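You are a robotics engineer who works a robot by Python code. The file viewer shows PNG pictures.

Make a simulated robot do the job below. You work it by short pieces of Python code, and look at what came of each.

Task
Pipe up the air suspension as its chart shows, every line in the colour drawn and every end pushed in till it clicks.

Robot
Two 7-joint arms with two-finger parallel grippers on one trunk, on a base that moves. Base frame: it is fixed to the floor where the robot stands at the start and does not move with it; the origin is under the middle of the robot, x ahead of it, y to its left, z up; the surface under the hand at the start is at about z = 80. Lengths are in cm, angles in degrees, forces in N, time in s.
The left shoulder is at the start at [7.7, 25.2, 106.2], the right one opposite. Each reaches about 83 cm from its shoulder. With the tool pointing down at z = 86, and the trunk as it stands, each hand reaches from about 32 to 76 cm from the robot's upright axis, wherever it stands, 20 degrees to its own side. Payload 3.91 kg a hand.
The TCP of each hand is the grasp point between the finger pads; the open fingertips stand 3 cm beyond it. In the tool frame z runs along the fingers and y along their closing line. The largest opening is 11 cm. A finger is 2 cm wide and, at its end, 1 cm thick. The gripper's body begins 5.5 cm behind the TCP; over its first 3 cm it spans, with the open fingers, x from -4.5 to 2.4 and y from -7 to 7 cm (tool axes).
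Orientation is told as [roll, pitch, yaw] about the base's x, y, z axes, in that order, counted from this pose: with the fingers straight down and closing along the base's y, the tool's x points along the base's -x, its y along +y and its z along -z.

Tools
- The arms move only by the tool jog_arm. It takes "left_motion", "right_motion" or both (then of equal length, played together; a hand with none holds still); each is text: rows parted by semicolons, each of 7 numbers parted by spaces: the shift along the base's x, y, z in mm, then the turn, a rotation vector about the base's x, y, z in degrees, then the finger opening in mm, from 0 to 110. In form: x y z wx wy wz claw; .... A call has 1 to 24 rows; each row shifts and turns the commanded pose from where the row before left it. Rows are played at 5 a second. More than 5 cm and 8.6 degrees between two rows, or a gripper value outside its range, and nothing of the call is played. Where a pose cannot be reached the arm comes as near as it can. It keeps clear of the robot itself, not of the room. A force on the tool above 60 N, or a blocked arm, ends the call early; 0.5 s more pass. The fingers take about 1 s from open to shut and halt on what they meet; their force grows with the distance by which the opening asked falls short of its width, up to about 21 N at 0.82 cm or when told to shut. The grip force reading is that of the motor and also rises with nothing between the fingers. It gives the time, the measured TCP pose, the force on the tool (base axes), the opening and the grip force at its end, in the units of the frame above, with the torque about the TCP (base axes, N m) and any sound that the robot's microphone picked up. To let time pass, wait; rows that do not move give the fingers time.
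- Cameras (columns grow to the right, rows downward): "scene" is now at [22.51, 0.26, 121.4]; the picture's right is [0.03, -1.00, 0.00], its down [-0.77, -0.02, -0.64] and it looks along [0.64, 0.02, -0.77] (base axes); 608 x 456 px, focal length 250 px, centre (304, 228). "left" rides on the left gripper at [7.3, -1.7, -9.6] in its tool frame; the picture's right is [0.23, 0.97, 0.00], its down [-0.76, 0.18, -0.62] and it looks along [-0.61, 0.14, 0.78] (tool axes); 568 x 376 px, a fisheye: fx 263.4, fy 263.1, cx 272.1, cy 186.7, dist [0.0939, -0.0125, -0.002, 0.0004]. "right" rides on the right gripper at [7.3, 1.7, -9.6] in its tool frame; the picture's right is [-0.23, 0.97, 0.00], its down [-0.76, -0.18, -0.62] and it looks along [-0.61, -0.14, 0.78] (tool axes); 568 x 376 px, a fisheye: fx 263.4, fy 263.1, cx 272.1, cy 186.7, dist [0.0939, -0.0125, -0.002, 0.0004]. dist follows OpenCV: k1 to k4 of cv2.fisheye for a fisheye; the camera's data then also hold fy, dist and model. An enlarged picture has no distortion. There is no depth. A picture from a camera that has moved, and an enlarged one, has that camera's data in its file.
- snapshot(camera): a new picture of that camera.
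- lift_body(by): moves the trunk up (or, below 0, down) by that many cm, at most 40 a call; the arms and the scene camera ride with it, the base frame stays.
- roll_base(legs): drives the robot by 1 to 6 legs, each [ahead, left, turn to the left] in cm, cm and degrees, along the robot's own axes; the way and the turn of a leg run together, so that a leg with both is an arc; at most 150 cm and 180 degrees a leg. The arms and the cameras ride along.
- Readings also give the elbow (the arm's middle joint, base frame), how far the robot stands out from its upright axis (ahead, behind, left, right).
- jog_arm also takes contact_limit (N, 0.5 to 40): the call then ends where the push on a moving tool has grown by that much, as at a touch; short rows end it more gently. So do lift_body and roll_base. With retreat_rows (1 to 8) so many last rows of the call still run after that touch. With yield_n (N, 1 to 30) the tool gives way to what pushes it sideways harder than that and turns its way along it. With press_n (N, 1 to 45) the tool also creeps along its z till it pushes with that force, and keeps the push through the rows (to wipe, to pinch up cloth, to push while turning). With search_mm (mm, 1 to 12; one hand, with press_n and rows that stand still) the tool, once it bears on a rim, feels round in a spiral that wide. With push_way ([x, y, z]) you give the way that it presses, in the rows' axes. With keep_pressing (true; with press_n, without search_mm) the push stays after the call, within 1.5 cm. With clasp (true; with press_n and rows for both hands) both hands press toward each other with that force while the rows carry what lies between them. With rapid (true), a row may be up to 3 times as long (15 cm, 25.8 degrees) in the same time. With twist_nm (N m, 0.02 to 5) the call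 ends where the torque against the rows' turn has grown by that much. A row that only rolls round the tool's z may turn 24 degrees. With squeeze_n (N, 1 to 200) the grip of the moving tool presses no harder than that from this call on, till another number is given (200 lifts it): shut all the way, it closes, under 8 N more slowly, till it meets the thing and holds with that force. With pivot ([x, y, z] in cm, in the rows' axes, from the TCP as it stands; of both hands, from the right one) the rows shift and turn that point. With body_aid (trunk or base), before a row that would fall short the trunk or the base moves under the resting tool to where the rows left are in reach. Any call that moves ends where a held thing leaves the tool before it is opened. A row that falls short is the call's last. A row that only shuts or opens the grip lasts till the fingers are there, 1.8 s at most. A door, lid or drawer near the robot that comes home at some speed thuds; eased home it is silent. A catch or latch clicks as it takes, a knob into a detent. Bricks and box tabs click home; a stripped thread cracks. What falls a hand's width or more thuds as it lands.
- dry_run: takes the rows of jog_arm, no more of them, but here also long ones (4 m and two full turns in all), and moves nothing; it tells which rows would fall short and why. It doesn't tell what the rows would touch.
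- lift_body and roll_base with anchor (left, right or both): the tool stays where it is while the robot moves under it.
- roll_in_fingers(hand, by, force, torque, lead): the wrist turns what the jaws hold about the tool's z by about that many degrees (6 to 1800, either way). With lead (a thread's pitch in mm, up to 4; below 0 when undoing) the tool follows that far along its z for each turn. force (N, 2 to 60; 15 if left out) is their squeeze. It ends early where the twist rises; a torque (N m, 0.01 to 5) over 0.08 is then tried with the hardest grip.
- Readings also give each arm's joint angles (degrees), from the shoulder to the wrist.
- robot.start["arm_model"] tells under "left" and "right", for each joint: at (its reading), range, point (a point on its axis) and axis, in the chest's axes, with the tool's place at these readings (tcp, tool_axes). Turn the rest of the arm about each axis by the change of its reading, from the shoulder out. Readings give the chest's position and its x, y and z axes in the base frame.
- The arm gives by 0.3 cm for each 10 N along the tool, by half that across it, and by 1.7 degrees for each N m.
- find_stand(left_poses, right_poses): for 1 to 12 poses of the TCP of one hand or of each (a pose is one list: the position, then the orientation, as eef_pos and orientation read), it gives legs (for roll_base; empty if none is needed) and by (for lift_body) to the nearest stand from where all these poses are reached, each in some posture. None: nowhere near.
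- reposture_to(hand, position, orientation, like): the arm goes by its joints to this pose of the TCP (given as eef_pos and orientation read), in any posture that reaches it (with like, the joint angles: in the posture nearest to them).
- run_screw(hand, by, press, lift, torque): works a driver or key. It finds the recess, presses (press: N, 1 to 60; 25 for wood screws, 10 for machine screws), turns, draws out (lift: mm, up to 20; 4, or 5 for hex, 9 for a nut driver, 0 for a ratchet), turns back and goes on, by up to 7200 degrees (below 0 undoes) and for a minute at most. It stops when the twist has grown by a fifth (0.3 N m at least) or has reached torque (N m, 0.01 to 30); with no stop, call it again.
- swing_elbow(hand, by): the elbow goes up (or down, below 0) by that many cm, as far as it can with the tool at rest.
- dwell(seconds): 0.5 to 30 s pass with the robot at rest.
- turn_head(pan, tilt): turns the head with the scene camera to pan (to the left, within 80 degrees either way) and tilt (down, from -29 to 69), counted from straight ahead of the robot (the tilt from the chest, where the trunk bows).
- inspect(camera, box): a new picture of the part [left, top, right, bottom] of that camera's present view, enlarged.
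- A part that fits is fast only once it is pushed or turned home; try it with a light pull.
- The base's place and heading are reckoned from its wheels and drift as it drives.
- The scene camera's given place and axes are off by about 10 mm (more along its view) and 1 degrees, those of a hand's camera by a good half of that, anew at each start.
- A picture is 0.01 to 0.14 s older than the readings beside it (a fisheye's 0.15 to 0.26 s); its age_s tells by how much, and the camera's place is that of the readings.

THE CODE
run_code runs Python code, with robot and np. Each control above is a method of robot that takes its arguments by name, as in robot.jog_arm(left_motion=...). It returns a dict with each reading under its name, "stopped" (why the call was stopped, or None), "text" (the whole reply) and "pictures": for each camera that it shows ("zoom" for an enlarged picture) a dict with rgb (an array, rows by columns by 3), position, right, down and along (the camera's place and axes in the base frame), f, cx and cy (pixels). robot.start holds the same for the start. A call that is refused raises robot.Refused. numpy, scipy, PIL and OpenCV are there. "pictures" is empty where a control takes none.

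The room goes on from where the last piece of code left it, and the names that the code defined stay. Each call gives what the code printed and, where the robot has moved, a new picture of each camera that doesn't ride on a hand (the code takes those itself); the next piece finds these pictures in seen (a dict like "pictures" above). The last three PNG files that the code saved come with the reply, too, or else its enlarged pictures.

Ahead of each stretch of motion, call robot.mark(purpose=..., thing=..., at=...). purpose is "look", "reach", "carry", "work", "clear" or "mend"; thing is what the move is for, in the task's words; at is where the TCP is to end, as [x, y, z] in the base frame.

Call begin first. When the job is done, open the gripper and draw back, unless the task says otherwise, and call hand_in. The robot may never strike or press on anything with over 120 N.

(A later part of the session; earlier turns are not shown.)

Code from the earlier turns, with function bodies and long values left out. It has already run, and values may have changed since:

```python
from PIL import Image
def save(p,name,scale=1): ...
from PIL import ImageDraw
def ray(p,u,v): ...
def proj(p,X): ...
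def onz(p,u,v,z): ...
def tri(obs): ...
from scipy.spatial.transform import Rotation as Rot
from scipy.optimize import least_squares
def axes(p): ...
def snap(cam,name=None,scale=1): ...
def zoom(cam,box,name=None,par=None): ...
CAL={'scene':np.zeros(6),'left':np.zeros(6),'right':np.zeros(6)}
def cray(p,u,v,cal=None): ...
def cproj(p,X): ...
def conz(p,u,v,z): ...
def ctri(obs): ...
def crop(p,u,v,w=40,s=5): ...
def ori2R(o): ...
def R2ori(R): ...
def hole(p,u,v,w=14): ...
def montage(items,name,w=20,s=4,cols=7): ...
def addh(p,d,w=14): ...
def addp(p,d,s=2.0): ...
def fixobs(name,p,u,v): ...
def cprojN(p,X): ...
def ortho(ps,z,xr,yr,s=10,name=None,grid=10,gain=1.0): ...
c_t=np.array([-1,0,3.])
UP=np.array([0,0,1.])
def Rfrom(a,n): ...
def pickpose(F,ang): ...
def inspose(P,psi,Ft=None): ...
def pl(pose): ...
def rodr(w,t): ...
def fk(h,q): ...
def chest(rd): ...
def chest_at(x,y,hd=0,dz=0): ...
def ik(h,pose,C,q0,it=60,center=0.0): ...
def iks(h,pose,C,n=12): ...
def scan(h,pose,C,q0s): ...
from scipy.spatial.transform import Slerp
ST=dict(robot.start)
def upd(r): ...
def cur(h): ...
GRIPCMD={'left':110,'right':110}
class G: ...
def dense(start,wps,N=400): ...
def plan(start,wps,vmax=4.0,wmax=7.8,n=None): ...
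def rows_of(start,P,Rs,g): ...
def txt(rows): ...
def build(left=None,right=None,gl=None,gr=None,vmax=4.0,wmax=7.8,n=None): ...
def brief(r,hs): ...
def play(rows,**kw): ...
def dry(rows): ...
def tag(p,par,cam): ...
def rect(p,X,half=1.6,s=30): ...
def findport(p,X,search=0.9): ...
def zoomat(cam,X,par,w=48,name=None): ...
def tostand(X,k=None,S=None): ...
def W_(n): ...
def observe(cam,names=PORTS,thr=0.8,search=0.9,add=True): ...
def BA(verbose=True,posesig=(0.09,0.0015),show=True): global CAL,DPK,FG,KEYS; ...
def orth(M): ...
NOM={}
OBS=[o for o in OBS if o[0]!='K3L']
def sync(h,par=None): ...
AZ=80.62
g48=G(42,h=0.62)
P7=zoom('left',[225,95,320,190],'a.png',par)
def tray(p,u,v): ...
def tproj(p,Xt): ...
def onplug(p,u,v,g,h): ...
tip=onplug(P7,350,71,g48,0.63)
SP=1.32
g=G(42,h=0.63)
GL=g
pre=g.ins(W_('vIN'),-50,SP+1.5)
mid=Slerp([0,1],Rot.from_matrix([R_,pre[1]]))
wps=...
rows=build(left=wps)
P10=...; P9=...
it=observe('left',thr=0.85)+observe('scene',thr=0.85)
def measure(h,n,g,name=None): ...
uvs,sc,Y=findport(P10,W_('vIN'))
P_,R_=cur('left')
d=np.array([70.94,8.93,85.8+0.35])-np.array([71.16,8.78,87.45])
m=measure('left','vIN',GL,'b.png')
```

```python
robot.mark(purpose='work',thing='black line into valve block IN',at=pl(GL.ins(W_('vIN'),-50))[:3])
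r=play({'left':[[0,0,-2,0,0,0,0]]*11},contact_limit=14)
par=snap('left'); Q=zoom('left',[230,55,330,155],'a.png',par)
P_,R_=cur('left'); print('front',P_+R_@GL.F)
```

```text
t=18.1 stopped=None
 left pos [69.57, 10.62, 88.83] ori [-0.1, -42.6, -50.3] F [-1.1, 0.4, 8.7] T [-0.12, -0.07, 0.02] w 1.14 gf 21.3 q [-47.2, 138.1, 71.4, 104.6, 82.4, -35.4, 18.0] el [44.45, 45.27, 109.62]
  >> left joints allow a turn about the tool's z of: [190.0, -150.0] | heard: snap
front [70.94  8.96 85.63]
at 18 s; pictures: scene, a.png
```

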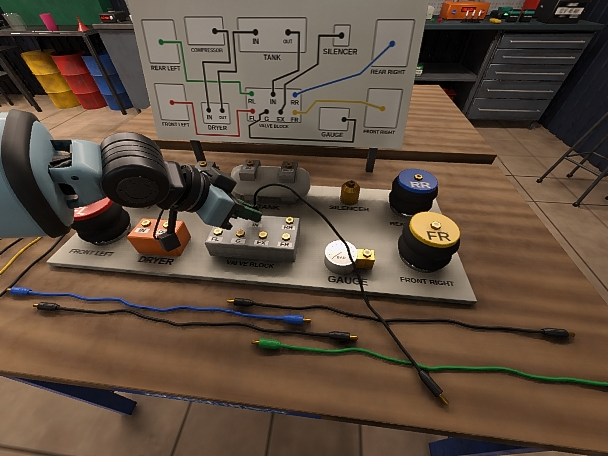

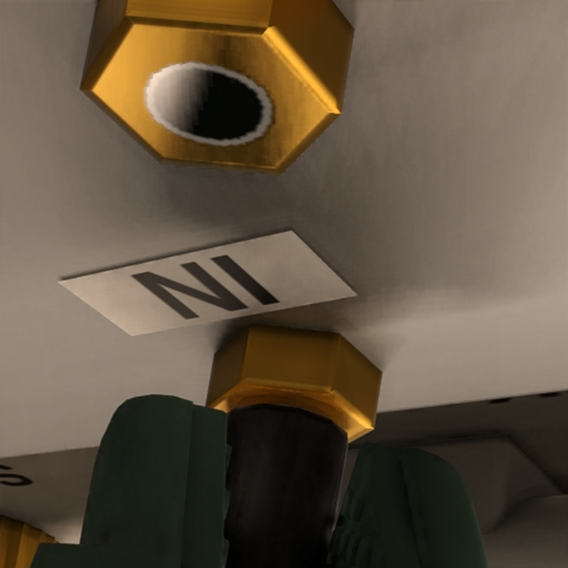

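```python
robot.mark(purpose='work',thing='light pull on black line at valve block IN',at=pl(GL.ins(W_('vIN'),-50,0.1))[:3])
r=play({'left':[[0,0,2.2,0,0,0,0]]*3+[[0,0,0,0,0,0,0]]*2})
par=snap('left'); Q=zoom('left',[230,55,330,155],'a.png',par)
P_,R_=cur('left'); print('front',P_+R_@GL.F)
ps=snap('scene'); E1=zoom('scene',[385,345,485,420],'b.png',ps)
ortho([ps,E1],AZ,(32,62),(-40,0),s=20,name='c.png',grid=5,gain=1.4);
```

```text
t=19.3 stopped=None
 left pos [69.59, 10.59, 88.84] ori [-0.2, -42.0, -50.1] F [0.9, -0.9, -0.1] T [-0.07, -0.06, 0.0] w 1.14 gf 21.5 q [-46.8, 138.4, 71.3, 104.4, 83.1, -35.9, 17.7] el [44.37, 45.23, 109.9]
  >> left_mean force: [0.81, -0.48, 0.51] | right_mean force: [0.12, -0.25, 0.07] | left joints allow a turn about the tool's z of: [190.0, -160.0]
front [70.94  8.95 85.62]
at 19 s; pictures: scene, a.png, b.png, c.png
```

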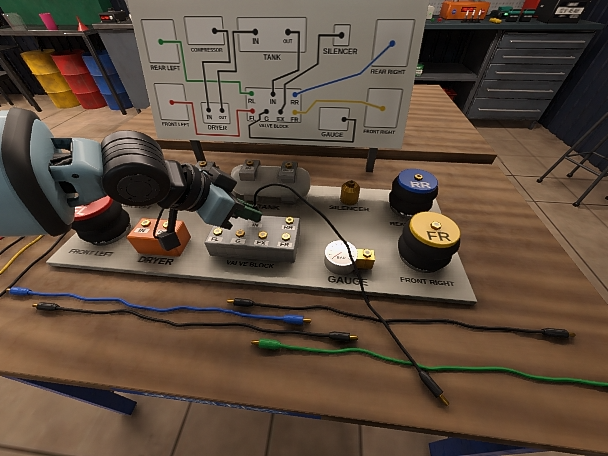

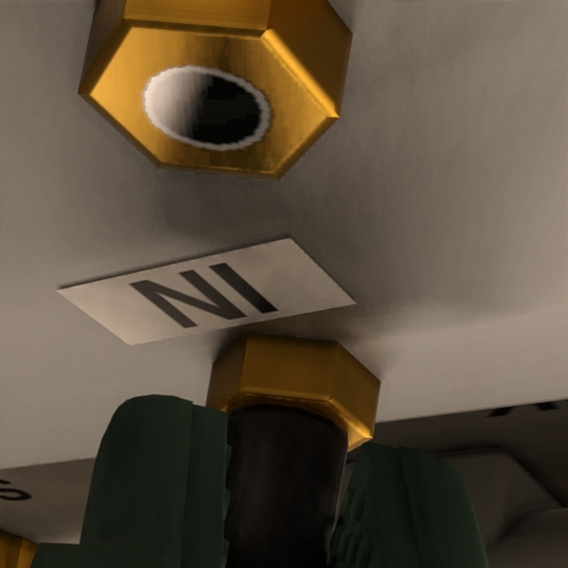

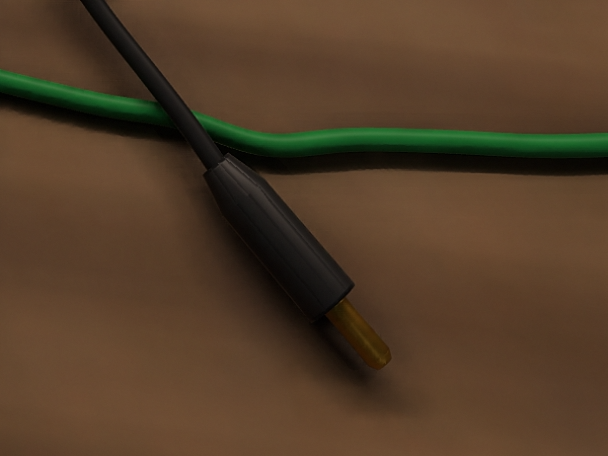

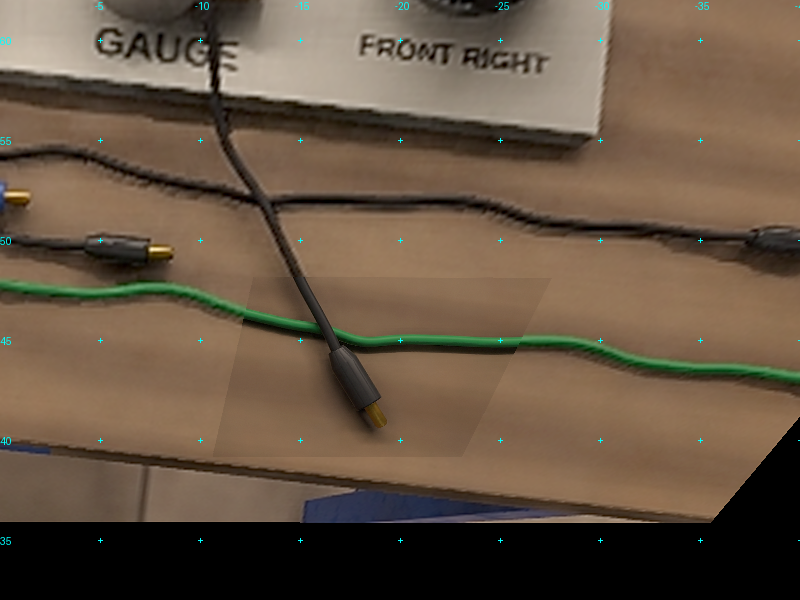

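```python
r=play({'left':[[0,0,1.8,0,0,0,0]]*2+[[0,0,0,0,0,0,0]]*2})
P_,R_=cur('left'); print('front',P_+R_@GL.F)
Q=zoom('left',[230,55,330,155],'a.png')
def plug_from(p,tipuv,rearuv,z=None):
    z=z or AZ; t=conz(p,*tipuv,z); e=conz(p,*rearuv,z); a=(t-e)/np.linalg.norm(t-e)
    print('len',round(np.linalg.norm(t-e),2)); return t-SP*a,np.degrees(np.arctan2(a[1],a[0]))
Ff,ang=plug_from(E1,(381,363),(216,163)); print(Ff,ang)
C=chest(ST)
for h in ('left','right'):
    for phi in (35,42,50,58):
        o=iks(h,G(phi).pick(Ff,ang),C,n=10); print(h,phi,o[:2])
```

```text
t=20.2 stopped=None
 left pos [69.61, 10.58, 88.85] ori [-0.2, -41.7, -50.0] F [4.5, -2.8, -7.2] T [-0.06, -0.02, 0.01] w 1.14 gf 20.8 q [-46.6, 138.4, 71.2, 104.4, 83.4, -36.2, 17.7] el [44.17, 45.2, 109.92]
  >> left_mean force: [3.35, -3.09, -7.39] | right_mean force: [-0.15, -0.05, -0.46] | left joints allow a turn about the tool's z of: [190.0, -160.0]
front [70.95  8.96 85.62]
len 4.45
[ 41.87 -18.39  80.62] -149.37442845955283
left 35 [(20, array([ 97.,  -3., -79.,  76., -64.,  80., -76.]), array([48., 20., 92.])), (20, array([ 99.,  -3., -81.,  76., -63.,  78., -77.]), array([48., 21., 93.]))]
left 42 [(20, array([103.,  -3., -84.,  80., -65.,  76., -73.]), array([49., 20., 95.])), (20, array([103.,  -3., -84.,  80., -65.,  76., -73.]), array([49., 20., 95.]))]
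left 50 [(18, array([101.,  -5., -80.,  83., 104., -81., 114.]), array([49., 19., 94.])), (0, array([  73.,  -19.,  -46.,   83.,   65., -115.,  111.]), array([39., 12., 84.]))]
left 58 [(17, array([106.,  -6., -83.,  85., -80.,  81., -61.]), array([49., 19., 96.])), (16, array([103.,  -7., -80.,  85.,  97., -84., 120.]), array([49., 18., 95.]))]
right 35 [(8, array([ 124.,   23., -113.,  101.,  126., -107.,   46.]), array([ 50., -36., 105.])), (8, array([ 123.,   23., -112.,  101.,  -54.,  107., -134.]), array([ 50., -36., 105.]))]
right 42 [(11, array([ 124.,   27., -109.,  107.,  121., -104.,   48.]), array([ 49., -38., 105.])), (11, array([ 124.,   27., -109.,  107.,  -59.,  104., -132.]), array([ 49., -38., 105.]))]
right 50 [(14, array([ 124.,   30., -107.,  113.,  116., -101.,   51.]), array([ 48., -40., 106.])), (14, array([ 124.,   30., -107.,  113.,  116., -101.,   51.]), array([ 48., -40., 106.]))]
right 58 [(17, array([ 124.,   34., -103.,  119.,  111.,  -98.,   54.]), array([ 47., -42., 106.])), (17, array([ 123.,   35., -103.,  119.,  110.,  -98.,   54.]), array([ 47., -42., 105.]))]
at 20 s; pictures: scene, a.png
```

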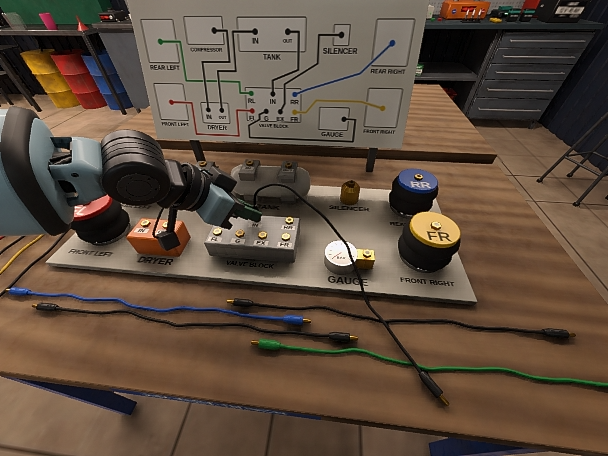

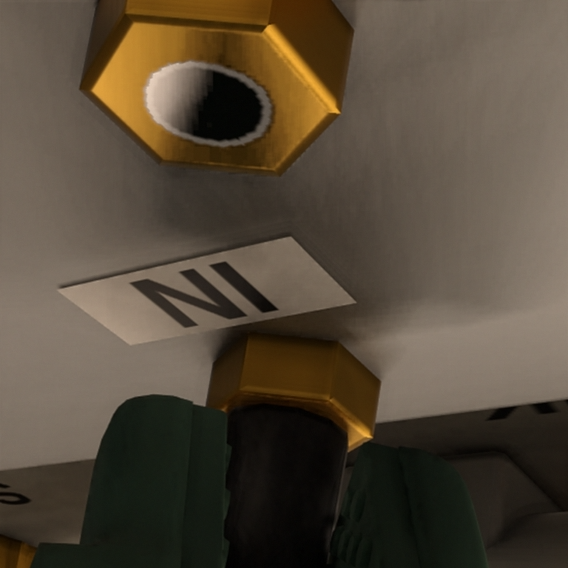

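```python
def rz(d): return Rot.from_euler('z',d,degrees=True).as_matrix()
def slerp(Ra,Rb,t): return Slerp([0,1],Rot.from_matrix([Ra,Rb]))(t).as_matrix()
def letgo(h,w=26,dz=-3):
    return play({h:[[0,0,dz,0,0,0,w],[0,0,0,0,0,0,w]]})
def backoff(h,d=4,up=1.5):
    P_,R_=cur(h); return (P_-R_[:,2]*d+UP*up,R_)
gK=G(42,h=0.62)
hovR=gK.pick(Ff,ang,5.5); hovL=gK.pick([54.85,44.6,AZ],84,6)
robot.mark(purpose='clear',thing='black line at valve block IN',at=pl(backoff('left'))[:3])
letgo('left')
b=backoff('left')
wl=[b,(np.array([60,27,101.]),slerp(b[1],hovL[1],0.45)),hovL]
wr=[(hovR[0]+[2,-8,9],slerp(cur('right')[1],hovR[1],0.6)),hovR]
rows=build(left=wl,right=wr,gl=26,gr=28)
dry(build(right=wr+[gK.pick(Ff,ang)]))
if dry(rows):
    robot.mark(purpose='reach',thing='black line, other end',at=pl(gK.pick(Ff,ang))[:3])
    play(rows)
    snap('right','a.png',1.5)
    par=sync('right'); P1=zoomat('right',Ff,par,w=60,name='b.png')
```

```text
t=21.0 stopped=None
 left pos [69.56, 10.7, 89.05] ori [-0.5, -41.6, -50.0] F [-0.6, -0.9, 0.3] T [-0.03, -0.01, 0.02] w 2.64 gf 0.0 q [-48.5, 138.0, 73.0, 104.4, 82.6, -37.1, 17.3] el [44.18, 45.25, 109.41]
  >> left joints allow a turn about the tool's z of: [190.0, -160.0]
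dry 11 rows: every row is in reach
dry 16 rows: every row is in reach
t=24.6 stopped=None
 left pos [54.7, 41.29, 88.79] ori [0.1, 47.8, -96.2] F [-0.3, 1.5, -0.3] T [-0.01, 0.03, 0.01] w 2.64 gf 0.1 q [-23.8, 129.6, 39.7, 123.6, 71.0, -101.2, -29.7] el [37.94, 49.56, 116.76]
 right pos [44.63, -16.74, 88.14] ori [-0.2, 47.8, 30.5] F [-0.3, -0.9, -0.3] T [-0.01, 0.02, 0.0] w 2.85 gf 0.1 q [130.9, 27.4, -109.1, 108.7, 128.0, -105.9, 48.8] el [48.47, -38.12, 109.48]
  >> left joints allow a turn about the tool's z of: [140.0, -200.0] | right joints allow a turn about the tool's z of: [150.0, -220.0]
at 25 s; pictures: scene, a.png, b.png
```

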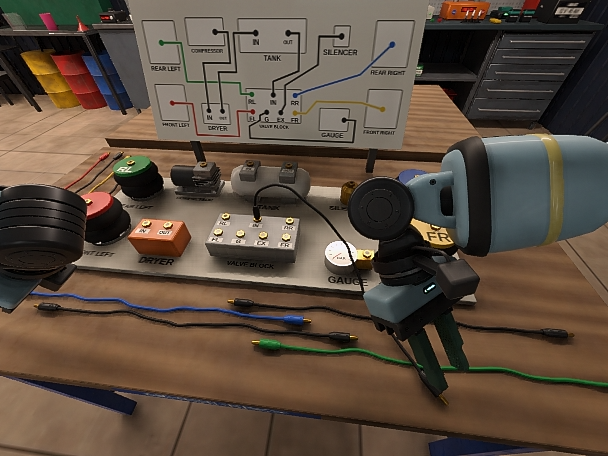

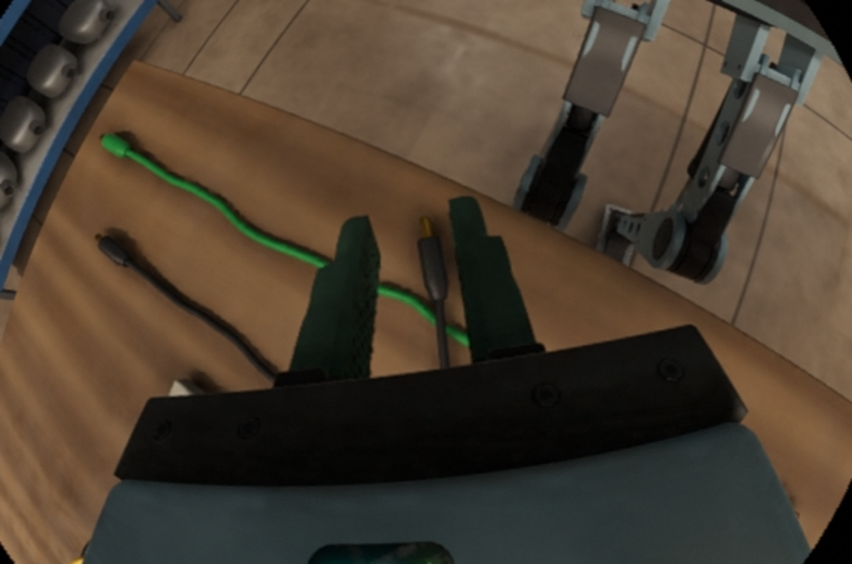

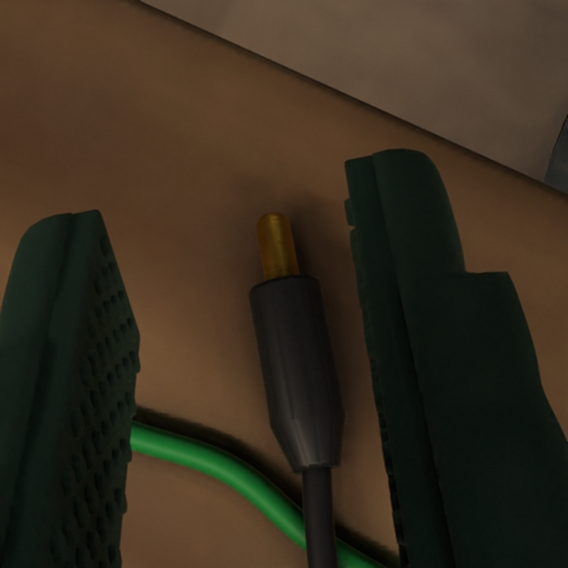

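```python
print(ctri([(E1,381,363),(P1,272,214)]),ctri([(E1,216,163),(P1,317,466)]))
Ff,ang=plug_from(P1,(272,214),(317,466)); print(Ff,ang)
def descend(h,g,Ff,ang,w=None,off=0.0,z0=0.45):
    tgt=g.pick(Ff,ang,z0); tgt=(tgt[0]+tgt[1][:,1]*off,tgt[1])
    P_,R_=cur(h); mid=(tgt[0]+UP*2.0,tgt[1])
    kw={h:[mid,tgt] if P_[2]-tgt[0][2]>3 else [tgt],'g'+h[0]:w}
    play(build(vmax=2.5,**kw))
    r=play({h:[[0,0,-1.2,0,0,0,GRIPCMD[h]]]*9},contact_limit=2.5)
    P_,R_=cur(h); print('corner',P_+R_@c_t); return r
def held(h,name=None):
    par=snap(h); u,v=tproj(par,gK.F+0.3*gK.a)[0]; return zoom(h,[u-47,v-35,u+48,v+60],name,par)
descend('right',gK,Ff,ang)
held('right','a.png');
```

```text
(array([ 40.7 , -18.99,  80.79]), array([0.01, 0.01])) (array([ 44.45, -16.63,  81.03]), array([0.01, 0.01]))
len 4.44
[ 41.77 -18.34  80.62] -148.06459945195655
t=25.8 stopped=None
 right pos [44.58, -16.74, 83.25] ori [0.2, 48.3, 32.0] F [-0.5, -0.6, 0.5] T [-0.01, -0.01, 0.03] w 2.85 gf 0.0 q [127.2, 25.6, -112.5, 107.0, 123.4, -102.7, 46.3] el [48.98, -37.05, 106.74]
  >> right joints allow a turn about the tool's z of: [150.0, -220.0]
t=27.8 stopped=stopped in row 8 (right hand): the force on the tool changed by as much as was asked; the commanded pose now lies on the row's line, as far along as the tool got
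 right pos [44.51, -16.7, 82.79] ori [0.1, 48.2, 32.0] F [0.2, 1.1, 0.0] T [-0.01, -0.02, 0.01] w 2.85 gf 0.2 q [126.5, 25.2, -112.6, 106.5, 122.7, -102.4, 46.3] el [49.15, -37.0, 106.65]
  >> right joints allow a turn about the tool's z of: [150.0, -220.0] | stopped in row 8 (right hand): the force on the tool changed by as much as was asked; the commanded pose now lies on the row's line, as far along as the tool got
corner [ 43.18 -17.53  80.04]
at 28 s; pictures: scene, a.png
```

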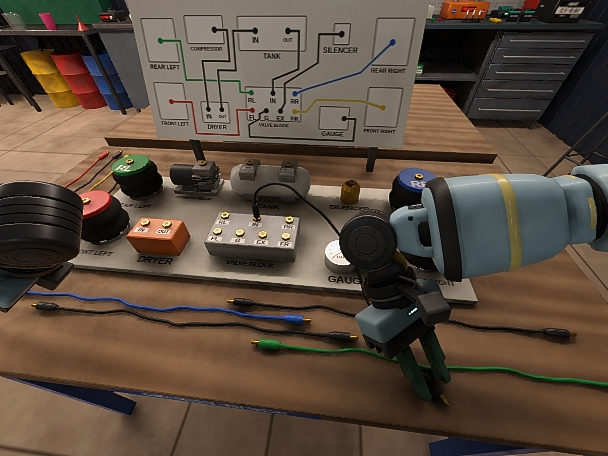

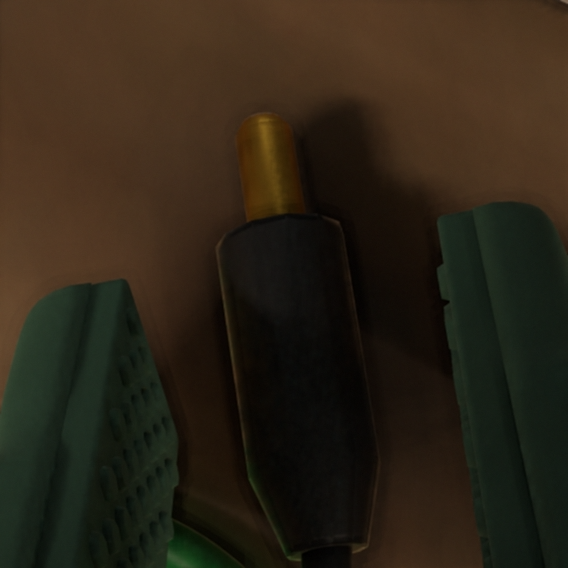

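```python
def grip(h):
    r=play({h:[[0,0,0.3,0,0,0,0]]}); P_,R_=cur(h); print('corner',P_+R_@c_t); return r
grip('right')
HP=held('right','a.png')
```

```text
t=28.4 stopped=None
 right pos [44.51, -16.71, 82.79] ori [0.1, 48.2, 32.0] F [0.0, -0.1, 0.6] T [0.01, 0.01, 0.0] w 1.16 gf 20.5 q [126.5, 25.2, -112.6, 106.5, 122.7, -102.4, 46.3] el [49.15, -37.0, 106.65]
  >> right joints allow a turn about the tool's z of: [150.0, -220.0]
corner [ 43.18 -17.54  80.04]
at 29 s; pictures: scene, a.png
```

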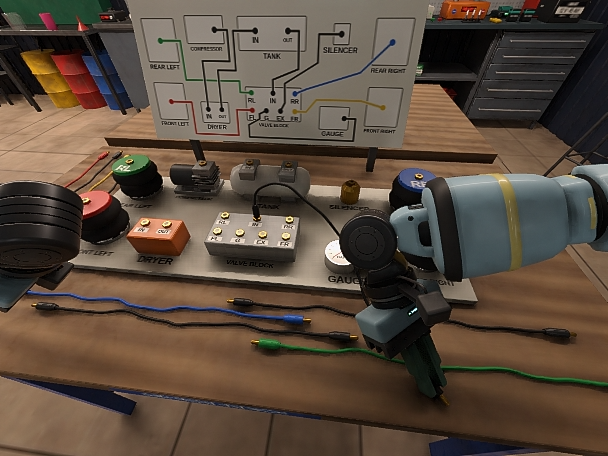

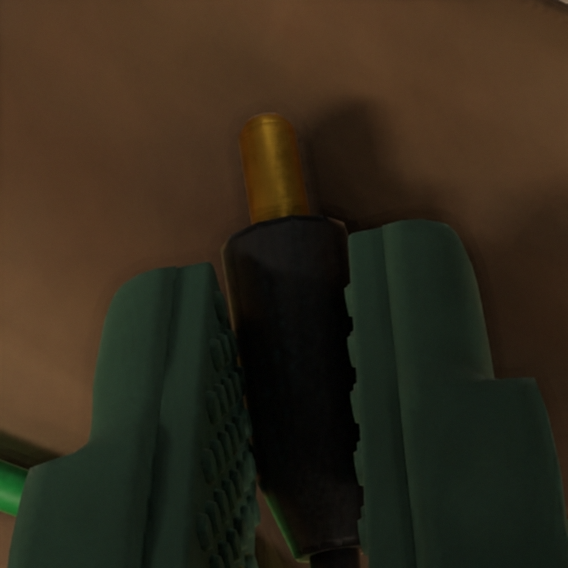

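```python
def mkg(p,uv,h=0.65,phi=42,tilt=0):
    g0=G(phi); tip=onplug(p,*uv,g0,h); print('tip tool',tip,'along',round((tip-c_t)@g0.a,2))
    g=G(phi+tilt); g.F=tip-SP*g.a; g.F[1]=0; return g
GR=mkg(HP,(265,117),0.7,42,-2.5)
P_,R_=cur('right'); pre=GR.ins(W_('tOUT'),45,SP+1.3)
wps=[(P_+[1,0,5],slerp(R_,pre[1],0.06)),(np.array([62,-14,99.]),slerp(R_,pre[1],0.6)),(pre[0]+[-2.5,-2,3.5],slerp(R_,pre[1],0.97)),pre]
rows=build(right=wps); print(pl(pre))
if dry(rows):
    robot.mark(purpose='carry',thing='black line to tank OUT',at=pl(GR.ins(W_('tOUT'),45))[:3])
    play(rows)
    snap('right','a.png',1.5)
    m=measure('right','tOUT',GR,'b.png')
    ps=snap('scene'); P10=zoomat('scene',W_('tOUT')+[0,0,2],ps,name='c.png')
```

```text
tip tool [ 1.56 -0.02  4.79] along 3.04
[82.97, 1.6, 95.78, -0.0, -39.5, 45.0]
dry 16 rows: every row is in reach
t=32.3 stopped=None
 right pos [82.92, 1.82, 95.75] ori [-0.1, -39.6, 45.0] F [-1.0, -0.7, 0.0] T [0.0, -0.01, 0.02] w 1.16 gf 21.3 q [125.7, 7.9, -88.4, 54.3, 90.3, -54.1, 1.9] el [51.1, -26.78, 108.24]
  >> right joints allow a turn about the tool's z of: [170.0, -170.0]
score 0.87 tip [84.3   3.17 90.84] map [84.27  2.9  89.8 ] onz [84.02  2.91 89.8 ] nearest [84.13  3.   89.71] axis [ 0. -0. -1.]
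at 33 s; pictures: scene, a.png, b.png, c.png
```

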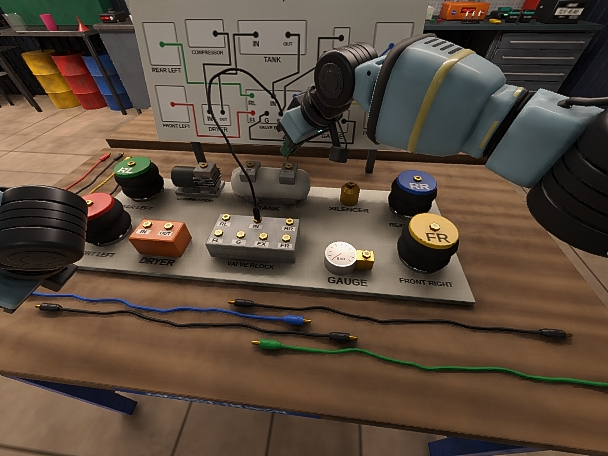

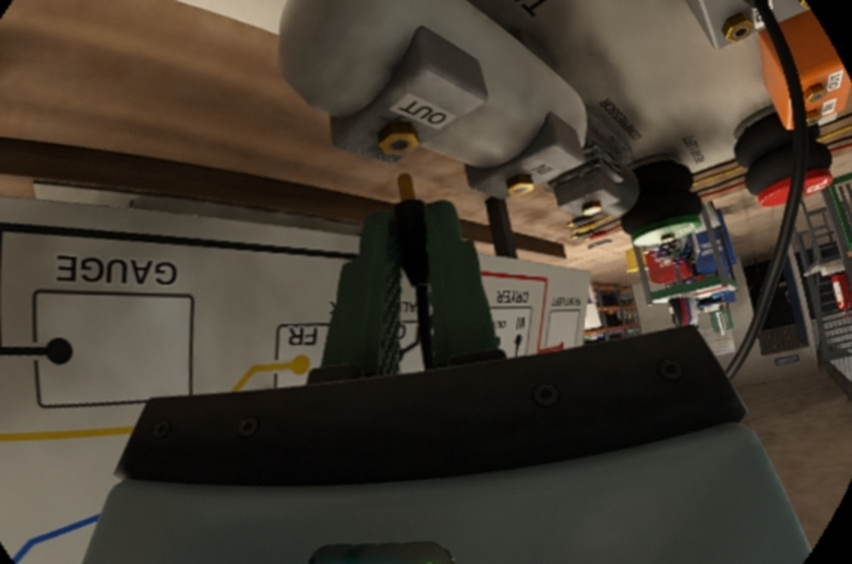

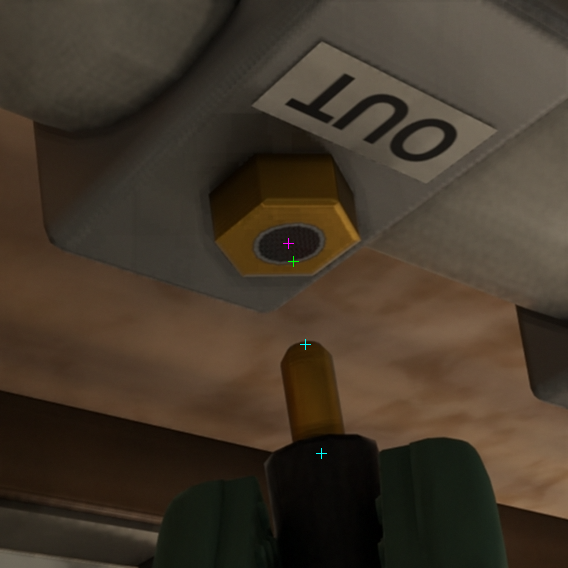

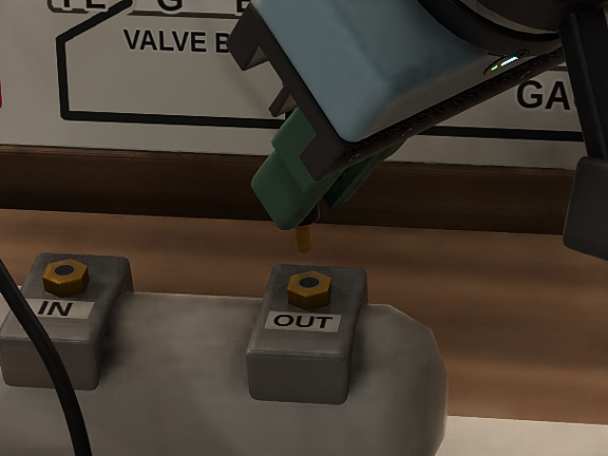

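```python
uvs,sc,Y=findport(P10,W_('tOUT')); print('port',ctri([(m[4],*m[5]),(P10,*uvs)]))
print('model tip/base in scene',cprojN(P10,np.array([m[0],m[0]+UP*SP])))
def overlay(p,pts,name,c=None,w=60,s=6):
    uv=cprojN(p,np.array(pts)); c=uv.mean(0) if c is None else c; u0,v0=int(c[0]),int(c[1])
    a=p['rgb'].astype(float); a=255*(a/255)**0.65
    im=Image.fromarray(a.astype(np.uint8)).crop((u0-w,v0-w,u0+w,v0+w)).resize((2*w*s,2*w*s),Image.BICUBIC); d=ImageDraw.Draw(im)
    for u,v in uv:
        x,y=(u-u0+w+.5)*s,(v-v0+w+.5)*s; d.line([x-6,y,x+6,y],fill=(0,255,255)); d.line([x,y-6,x,y+6],fill=(0,255,255))
    im.save(name); print('origin',u0-w,v0-w,'scale',s)
overlay(P10,[m[0],m[0]+UP*SP,m[0]+UP*4.5,W_('tOUT')],'a.png',w=70,s=5)
```

```text
port (array([84.05,  2.92, 89.85]), array([0.07, 0.07]))
model tip/base in scene [[300.93 255.5 ]
 [298.79 221.82]]
origin 230 153 scale 5
at 33 s; pictures: a.png
```

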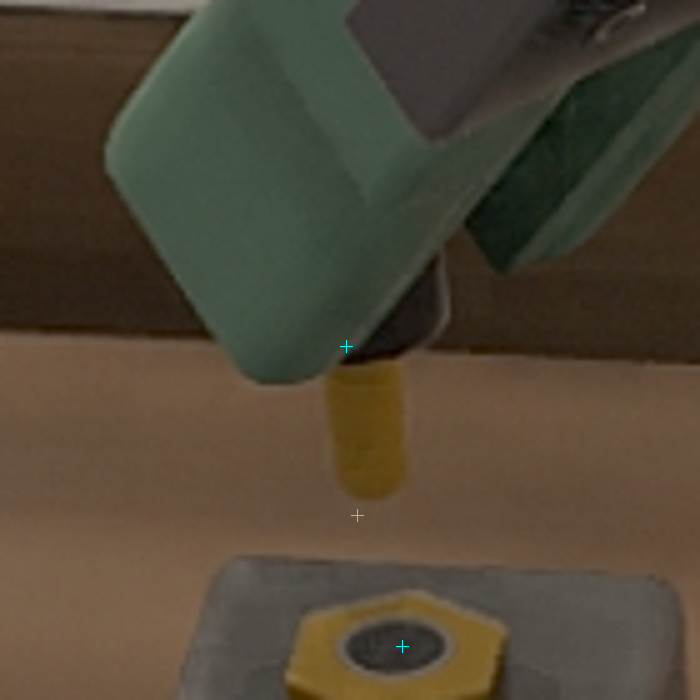

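```python
def fuse(m,sc=None):
    tipw,X,Y,Yn,p,uv=m; o,d=cray(p,*uv); ot=o; dt=(tipw-o)/np.linalg.norm(tipw-o)
    def res(x):
        dh,dd,Pp,ds=x[:3],x[3],X+x[4:7],x[7:10]; T=tipw+dh+dt*dd
        r=[dh/0.1,[dd/0.07],x[4:7]/0.05,ds/0.1,np.cross(Pp-(o+dh),d)/0.015]
        if sc:
            ps,uvp,uvt=sc
            for Q,w in ((Pp,uvp),(T,uvt)):
                o2,d2=cray(ps,*w); r.append(np.cross(Q-(o2+ds),d2)/0.035)
        return np.concatenate(r)
    x=least_squares(res,np.zeros(10)).x
    return X+x[4:7]-(tipw+x[:3]+dt*x[3])
print(fuse(m),fuse(m,(P10,uvs,(304,251))), ctri([(m[4],*m[5]),(P10,*uvs)])[0]-ctri([(m[4],305,344),(P10,304,251)])[0])
d=fuse(m,(P10,uvs,(304,251)))
def push(h,d,lim=14,extra=0.5):
    "d: port minus tip. Line up above the hole and go on down into it in one call."
    gap=-d[2]; rows=[]; first=max(gap-0.45,0)
    for f in (0.55,0.35,0.1): rows.append([d[0]*10*f,d[1]*10*f,-first*10/3,0,0,0,0])
    rest=(gap-first+SP+0.15+extra)*10; n=int(np.ceil(rest/2.3)); rows+=[[0,0,-rest/n,0,0,0,0]]*n
    return play({h:rows},contact_limit=lim)
def pull(h,r,want=4.0):
    up=max(r[h+'_wrist_force'][2],0)*0.68+want*0.55
    return play({h:[[0,0,up/3,0,0,0,0]]*3+[[0,0,0,0,0,0,0]]*2})
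robot.mark(purpose='work',thing='black line into tank OUT',at=pl(GR.ins(W_('tOUT'),45))[:3])
r=push('right',d)
P_,R_=cur('right'); print('front',P_+R_@GR.F, W_('tOUT'))
if 'snap' in r['text'] or 'click' in r['text']:
    r=pull('right',r); P_,R_=cur('right'); print('front',P_+R_@GR.F)
held('right','a.png');
```

```text
[-0.17 -0.18 -1.13] [-0.11 -0.13 -1.17] [-0.11 -0.11 -1.16]
t=35.9 stopped=None
 right pos [82.71, 1.64, 93.13] ori [0.1, -40.0, 45.0] F [-3.5, -0.9, 9.4] T [0.09, 0.01, 0.06] w 1.16 gf 20.9 q [123.0, 9.0, -88.7, 56.1, 88.3, -51.6, 2.6] el [51.18, -27.62, 106.7]
  >> right joints allow a turn about the tool's z of: [170.0, -170.0] | heard: snap
front [84.03  2.97 89.78] [84.27  2.9  89.8 ]
t=36.9 stopped=None
 right pos [82.75, 1.68, 93.15] ori [0.1, -39.3, 44.8] F [-0.5, 0.8, -6.0] T [-0.06, 0.09, 0.02] w 1.16 gf 21.1 q [124.0, 8.6, -90.4, 55.5, 90.1, -51.7, 2.5] el [51.34, -27.17, 107.43]
  >> left_mean force: [-0.18, -0.08, -0.07] | right_mean force: [-0.18, 0.74, -5.06] | right joints allow a turn about the tool's z of: [170.0, -170.0]
front [84.05  2.98 89.78]
at 37 s; pictures: scene, a.png
```

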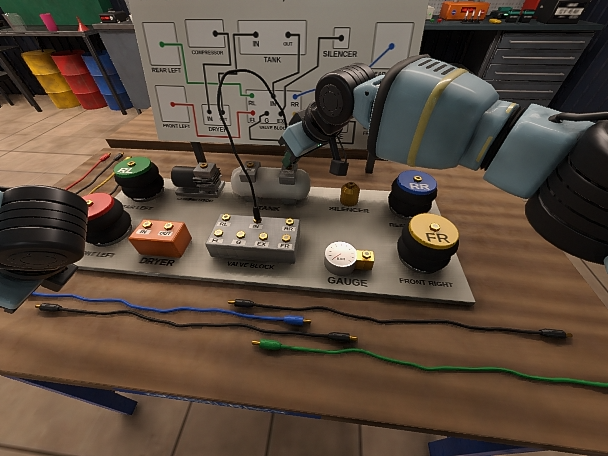

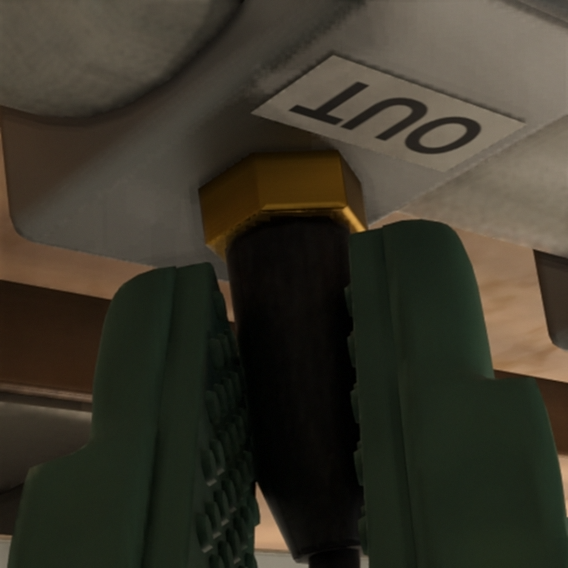

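```python
DONE=['vIN','tOUT']
par=sync('left'); P1=zoomat('left',[54.85,44.0,AZ],par,w=60,name='a.png')
ps=snap('scene'); E1=zoom('scene',[290,300,390,375],'b.png',ps)
for psi in (10,25,40):
    for by in (0,-12):
        print(psi,by,scan('left',gK.ins(W_('vRR'),psi),chest_at(10.3,by),[[115,30,-80,80,60,-70,30],[-45,138,72,104,85,-38,16]]))
for by in (0,10): print(by,scan('right',gK.pick([52.4,-0.2,AZ],-96),chest_at(10.3,by),[[130,10,-120,90,90,-100,0]]),scan('right',gK.pick([49.6,-7.3,AZ],-96),chest_at(10.3,by),[[130,10,-120,90,90,-100,0]]))
```

```text
10 0 (23, array([120.,  14., -92., 100.,  45., -92.,  97.]), array([ 51.,  30., 105.]))
10 -12 (25, array([115.,  34., -88., 113.,  42., -90.,  89.]), array([ 47.,  29., 103.]))
25 0 (18, array([124.,   7., -98.,  92.,  52., -97., 110.]), array([ 51.,  26., 107.]))
25 -12 (18, array([122.,  27., -95., 108.,  48., -97., 105.]), array([ 49.,  26., 106.]))
40 0 (14, array([ 127.,   -0., -102.,   82.,   61., -101.,  120.]), array([ 51.,  22., 109.]))
40 -12 (14, array([ 127.,   20., -101.,   99.,   56., -101.,  118.]), array([ 50.,  22., 108.]))
0 (1, array([ 126.,  -21., -116.,   67.,  105., -114.,   -1.]), array([ 48., -11., 107.])) (7, array([ 131.,   -9., -118.,   89.,  108., -108.,    9.]), array([ 50., -17., 110.]))
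10 (7, array([ 132.,   -5., -120.,   89.,  105., -108.,    4.]), array([ 51., -10., 110.])) (11, array([ 135.,    6., -122.,  106.,  103., -104.,   10.]), array([ 51., -16., 112.]))
at 37 s; pictures: a.png, b.png
```

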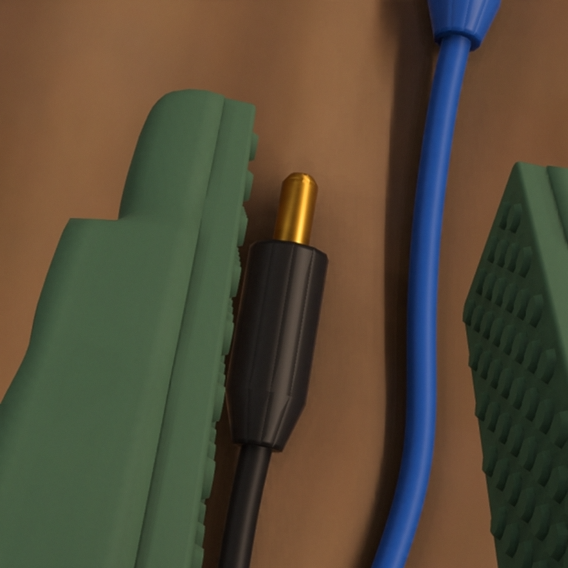

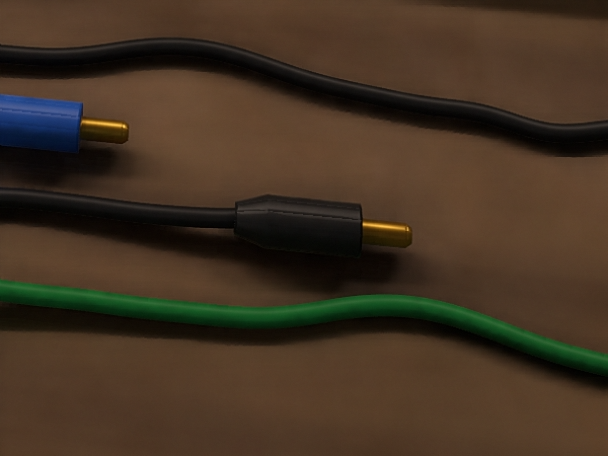

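```python
Ff,ang=plug_from(P1,(301,175),(257,446)); print(Ff,ang, conz(P1,422,340,80.2))
robot.mark(purpose='clear',thing='black line at tank OUT',at=pl(backoff('right'))[:3])
letgo('right')
FR2,aR2=plug_from(E1,(411,235),(235,218)); print(FR2,aR2)
hovR=gK.pick(FR2,aR2,6)
b=backoff('right'); waitR=(np.array([54,-14,98.]),slerp(b[1],hovR[1],0.55))
tgt=gK.pick(Ff,ang,0.45); tgt=(tgt[0]-0.22*tgt[1][:,1],tgt[1])
rows=build(right=[b,(np.array([69,-11,102.]),slerp(b[1],hovR[1],0.2)),waitR],left=[(tgt[0]+2*UP,tgt[1]),tgt],gl=23,gr=23)
if dry(rows):
    robot.mark(purpose='reach',thing='second black line',at=pl(gK.pick(Ff,ang))[:3])
    play(rows)
    def touch(h):
        r=play({h:[[0,0,-1.2,0,0,0,GRIPCMD[h]]]*9},contact_limit=2.5); P_,R_=cur(h); c=P_+R_@c_t; print('corner',c); return c[2]
    z=touch('left'); held('left','b.png')
    if z<80.2: grip('left'); HL=held('left','a.png')
```

```text
len 4.51
[54.83 44.7  80.62] 84.04222747913374 [57.17 43.53 80.2 ]
t=37.7 stopped=None
 right pos [82.92, 1.56, 93.23] ori [-0.4, -39.5, 45.2] F [0.9, 0.0, 0.4] T [0.0, 0.0, -0.04] w 2.55 gf 0.1 q [124.1, 8.9, -90.5, 56.0, 89.6, -51.3, 2.8] el [51.1, -27.26, 107.15]
  >> right joints allow a turn about the tool's z of: [170.0, -170.0]
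len 4.49
[49.36 -7.42 80.62] -95.71988098829968
dry 12 rows: every row is in reach
t=40.5 stopped=None
 left pos [54.41, 41.41, 83.23] ori [0.2, 47.8, -95.6] F [-0.1, -0.2, 0.3] T [-0.03, 0.01, 0.04] w 2.35 gf 0.0 q [-32.2, 131.9, 37.5, 121.2, 66.4, -96.6, -23.8] el [40.06, 48.89, 114.58]
 right pos [53.76, -13.74, 98.14] ori [-8.0, 8.7, 65.7] F [0.6, -0.2, -0.5] T [-0.02, 0.01, -0.01] w 2.35 gf 0.0 q [145.7, 31.6, -97.5, 115.5, 104.8, -96.5, 15.5] el [45.45, -40.26, 117.7]
  >> left joints allow a turn about the tool's z of: [150.0, -200.0] | right joints allow a turn about the tool's z of: [160.0, -190.0]
t=42.2 stopped=stopped in row 6 (left hand): the force on the tool changed by as much as was asked; the commanded pose now lies on the row's line, as far along as the tool got
 left pos [54.17, 41.5, 82.77] ori [0.0, 47.7, -95.7] F [-0.9, 0.2, 1.4] T [0.07, -0.02, -0.01] w 2.35 gf 0.1 q [-32.7, 132.1, 37.2, 121.1, 66.1, -96.3, -23.4] el [40.34, 48.56, 113.92]
  >> left joints allow a turn about the tool's z of: [150.0, -200.0] | stopped in row 6 (left hand): the force on the tool changed by as much as was asked; the commanded pose now lies on the row's line, as far along as the tool got
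corner [54.32 43.04 80.01]
t=42.8 stopped=None
 left pos [54.16, 41.5, 82.77] ori [0.0, 47.7, -95.7] F [-0.5, 0.1, -0.3] T [0.01, 0.02, -0.03] w 1.17 gf 20.9 q [-32.7, 132.1, 37.3, 121.1, 66.1, -96.3, -23.4] el [40.31, 48.73, 113.99]
  >> left joints allow a turn about the tool's z of: [150.0, -200.0]
corner [54.31 43.04 80.01]
at 43 s; pictures: scene, b.png, a.png
```

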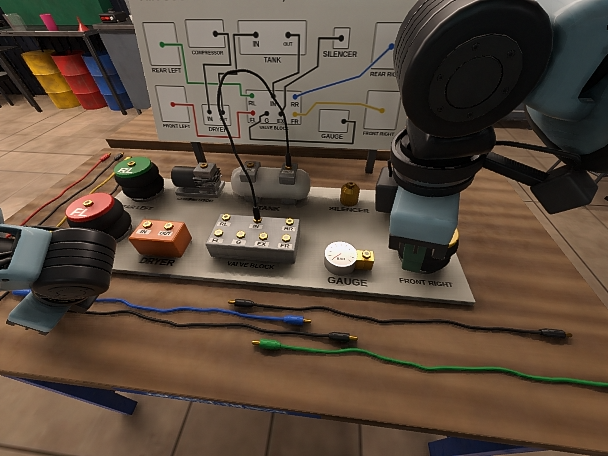

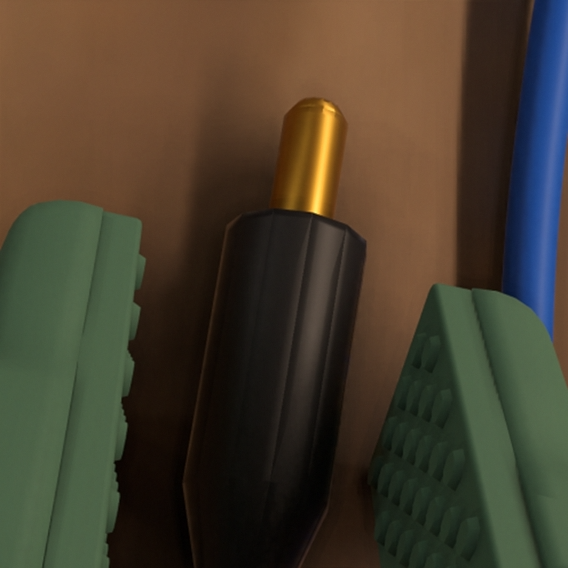

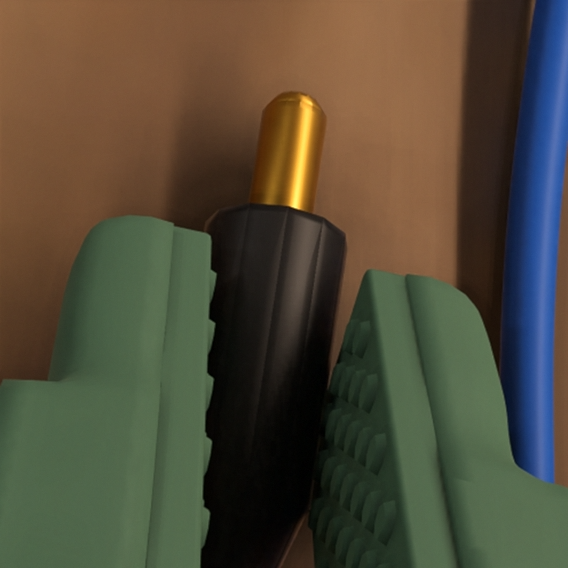

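```python
GL=mkg(HL,(297,95),0.65)
def tilted(g,Fp,ang,t):
    hd=np.array([np.cos(np.radians(ang)),np.sin(np.radians(ang)),0]); c,s=np.cos(np.radians(t)),np.sin(np.radians(t))
    R=g.R(hd*c-UP*s,hd*s+UP*c); return np.array(Fp,float)-R@g.F,R
P_,R_=cur('left')
wl=[tilted(GL,Ff+[0,-0.5,3],ang,8),tilted(GL,[54.2,39.3,86],ang+12,58)]
hovR=gK.pick(FR2,aR2,5.5)
rows=build(left=wl,right=[hovR])
dry(build(right=[hovR,gK.pick(FR2,aR2)]))
if dry(rows):
    robot.mark(purpose='reach',thing='second black line, other end',at=pl(gK.pick(FR2,aR2))[:3])
    play(rows)
    par=sync('right'); P1=zoomat('right',FR2+[0,0.8,0],par,w=60,name='a.png'); snap('right','b.png',1.5)
```

```text
tip tool [ 1.62 -0.04  4.93] along 3.19
dry 9 rows: every row is in reach
dry 9 rows: every row is in reach
t=45.1 stopped=None
 left pos [54.36, 39.28, 90.2] ori [0.0, -9.9, -84.2] F [0.1, -0.4, -1.1] T [0.04, -0.02, 0.0] w 1.17 gf 20.9 q [-18.8, 103.7, 50.0, 113.3, 104.9, -78.8, -51.7] el [26.98, 56.83, 111.17]
 right pos [49.73, -4.15, 88.17] ori [-0.1, 48.1, 84.4] F [-0.4, 0.4, -0.6] T [0.0, -0.04, 0.01] w 2.35 gf 0.1 q [141.6, -9.6, -118.4, 92.3, 116.2, -107.0, 6.1] el [48.85, -17.2, 115.77]
  >> left joints allow a turn about the tool's z of: [120.0, -220.0] | right joints allow a turn about the tool's z of: [0.0, -180.0]
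at 45 s; pictures: scene, a.png, b.png
```

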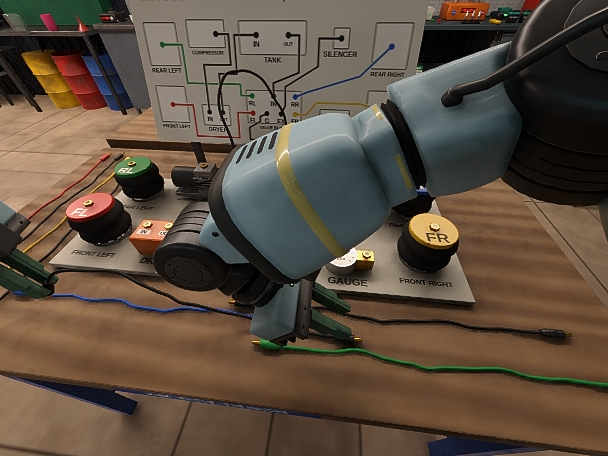

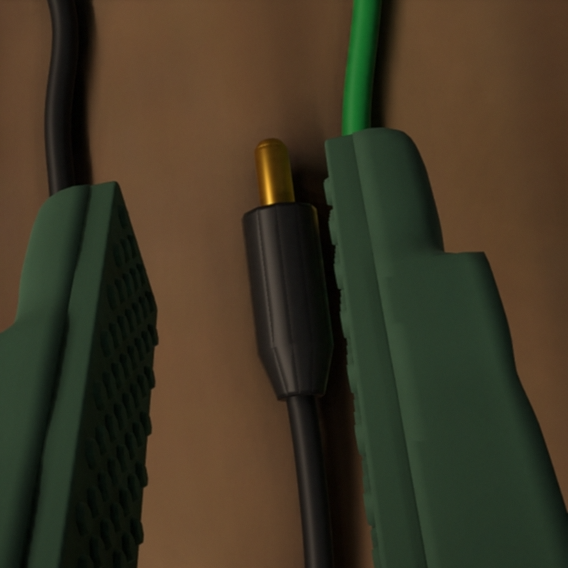

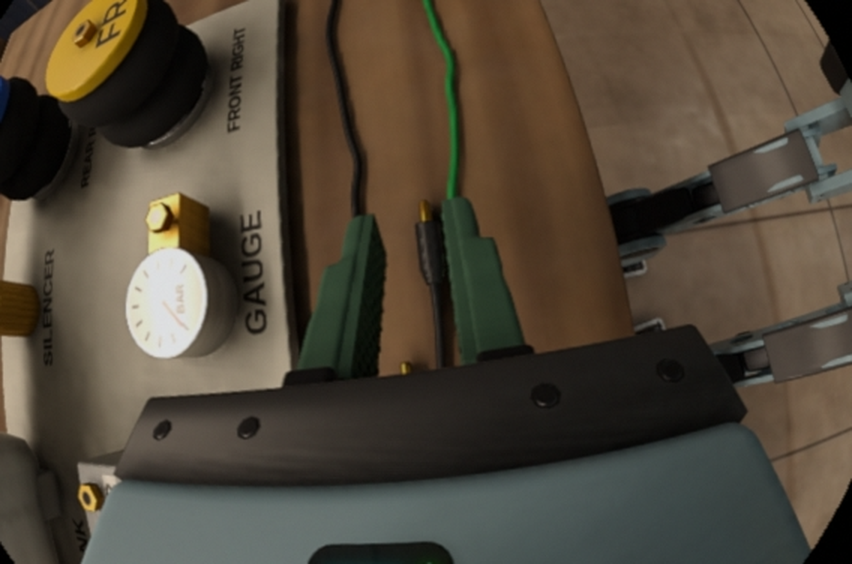

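```python
Ff,ang=plug_from(P1,(270,141),(303,396)); print(Ff,ang,'green',conz(E1,320,305,80.2),conz(E1,290,312,80.2),conz(P1,357,120,80.2))
def go_pick(h,Ff,ang,off=0.0,g=None,w=None):
    g=g or gK
    tgt=g.pick(Ff,ang,0.45); tgt=(tgt[0]+off*tgt[1][:,1],tgt[1])
    rows=build(vmax=2.5,**{h:[(tgt[0]+2*UP,tgt[1]),tgt],'g'+h[0]:w})
    if not dry(rows): return None
    play(rows); z=touch(h); held(h,'b.png')
    if z<80.2: grip(h); return held(h,'a.png')
HR=go_pick('right',Ff,ang,-0.25)
```

```text
len 4.49
[49.05 -7.97 80.62] -97.01703808659757 green [47.69 -6.28 80.2 ] [47.52 -5.52 80.2 ] [47.34 -9.36 80.2 ]
dry 4 rows: every row is in reach
t=46.3 stopped=None
 right pos [49.73, -4.9, 83.29] ori [0.0, 48.1, 83.2] F [0.3, 0.1, 0.1] T [-0.01, 0.0, -0.03] w 2.35 gf 0.0 q [136.8, -10.3, -122.7, 91.4, 113.5, -103.1, 7.8] el [49.35, -16.68, 112.49]
  >> right joints allow a turn about the tool's z of: [10.0, -180.0]
t=47.7 stopped=stopped in row 4 (right hand): the force on the tool changed by as much as was asked; the commanded pose now lies on the row's line, as far along as the tool got
 right pos [49.77, -4.95, 83.19] ori [0.2, 48.1, 83.2] F [-0.9, -0.7, 1.0] T [-0.03, 0.0, 0.01] w 2.35 gf 0.2 q [136.6, -10.3, -122.8, 91.1, 113.3, -103.2, 7.6] el [49.68, -16.53, 112.81]
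  >> right joints allow a turn about the tool's z of: [10.0, -180.0] | stopped in row 4 (right hand): the force on the tool changed by as much as was asked; the commanded pose now lies on the row's line, as far along as the tool got
corner [49.57 -6.5  80.44]
at 48 s; pictures: scene, b.png
```

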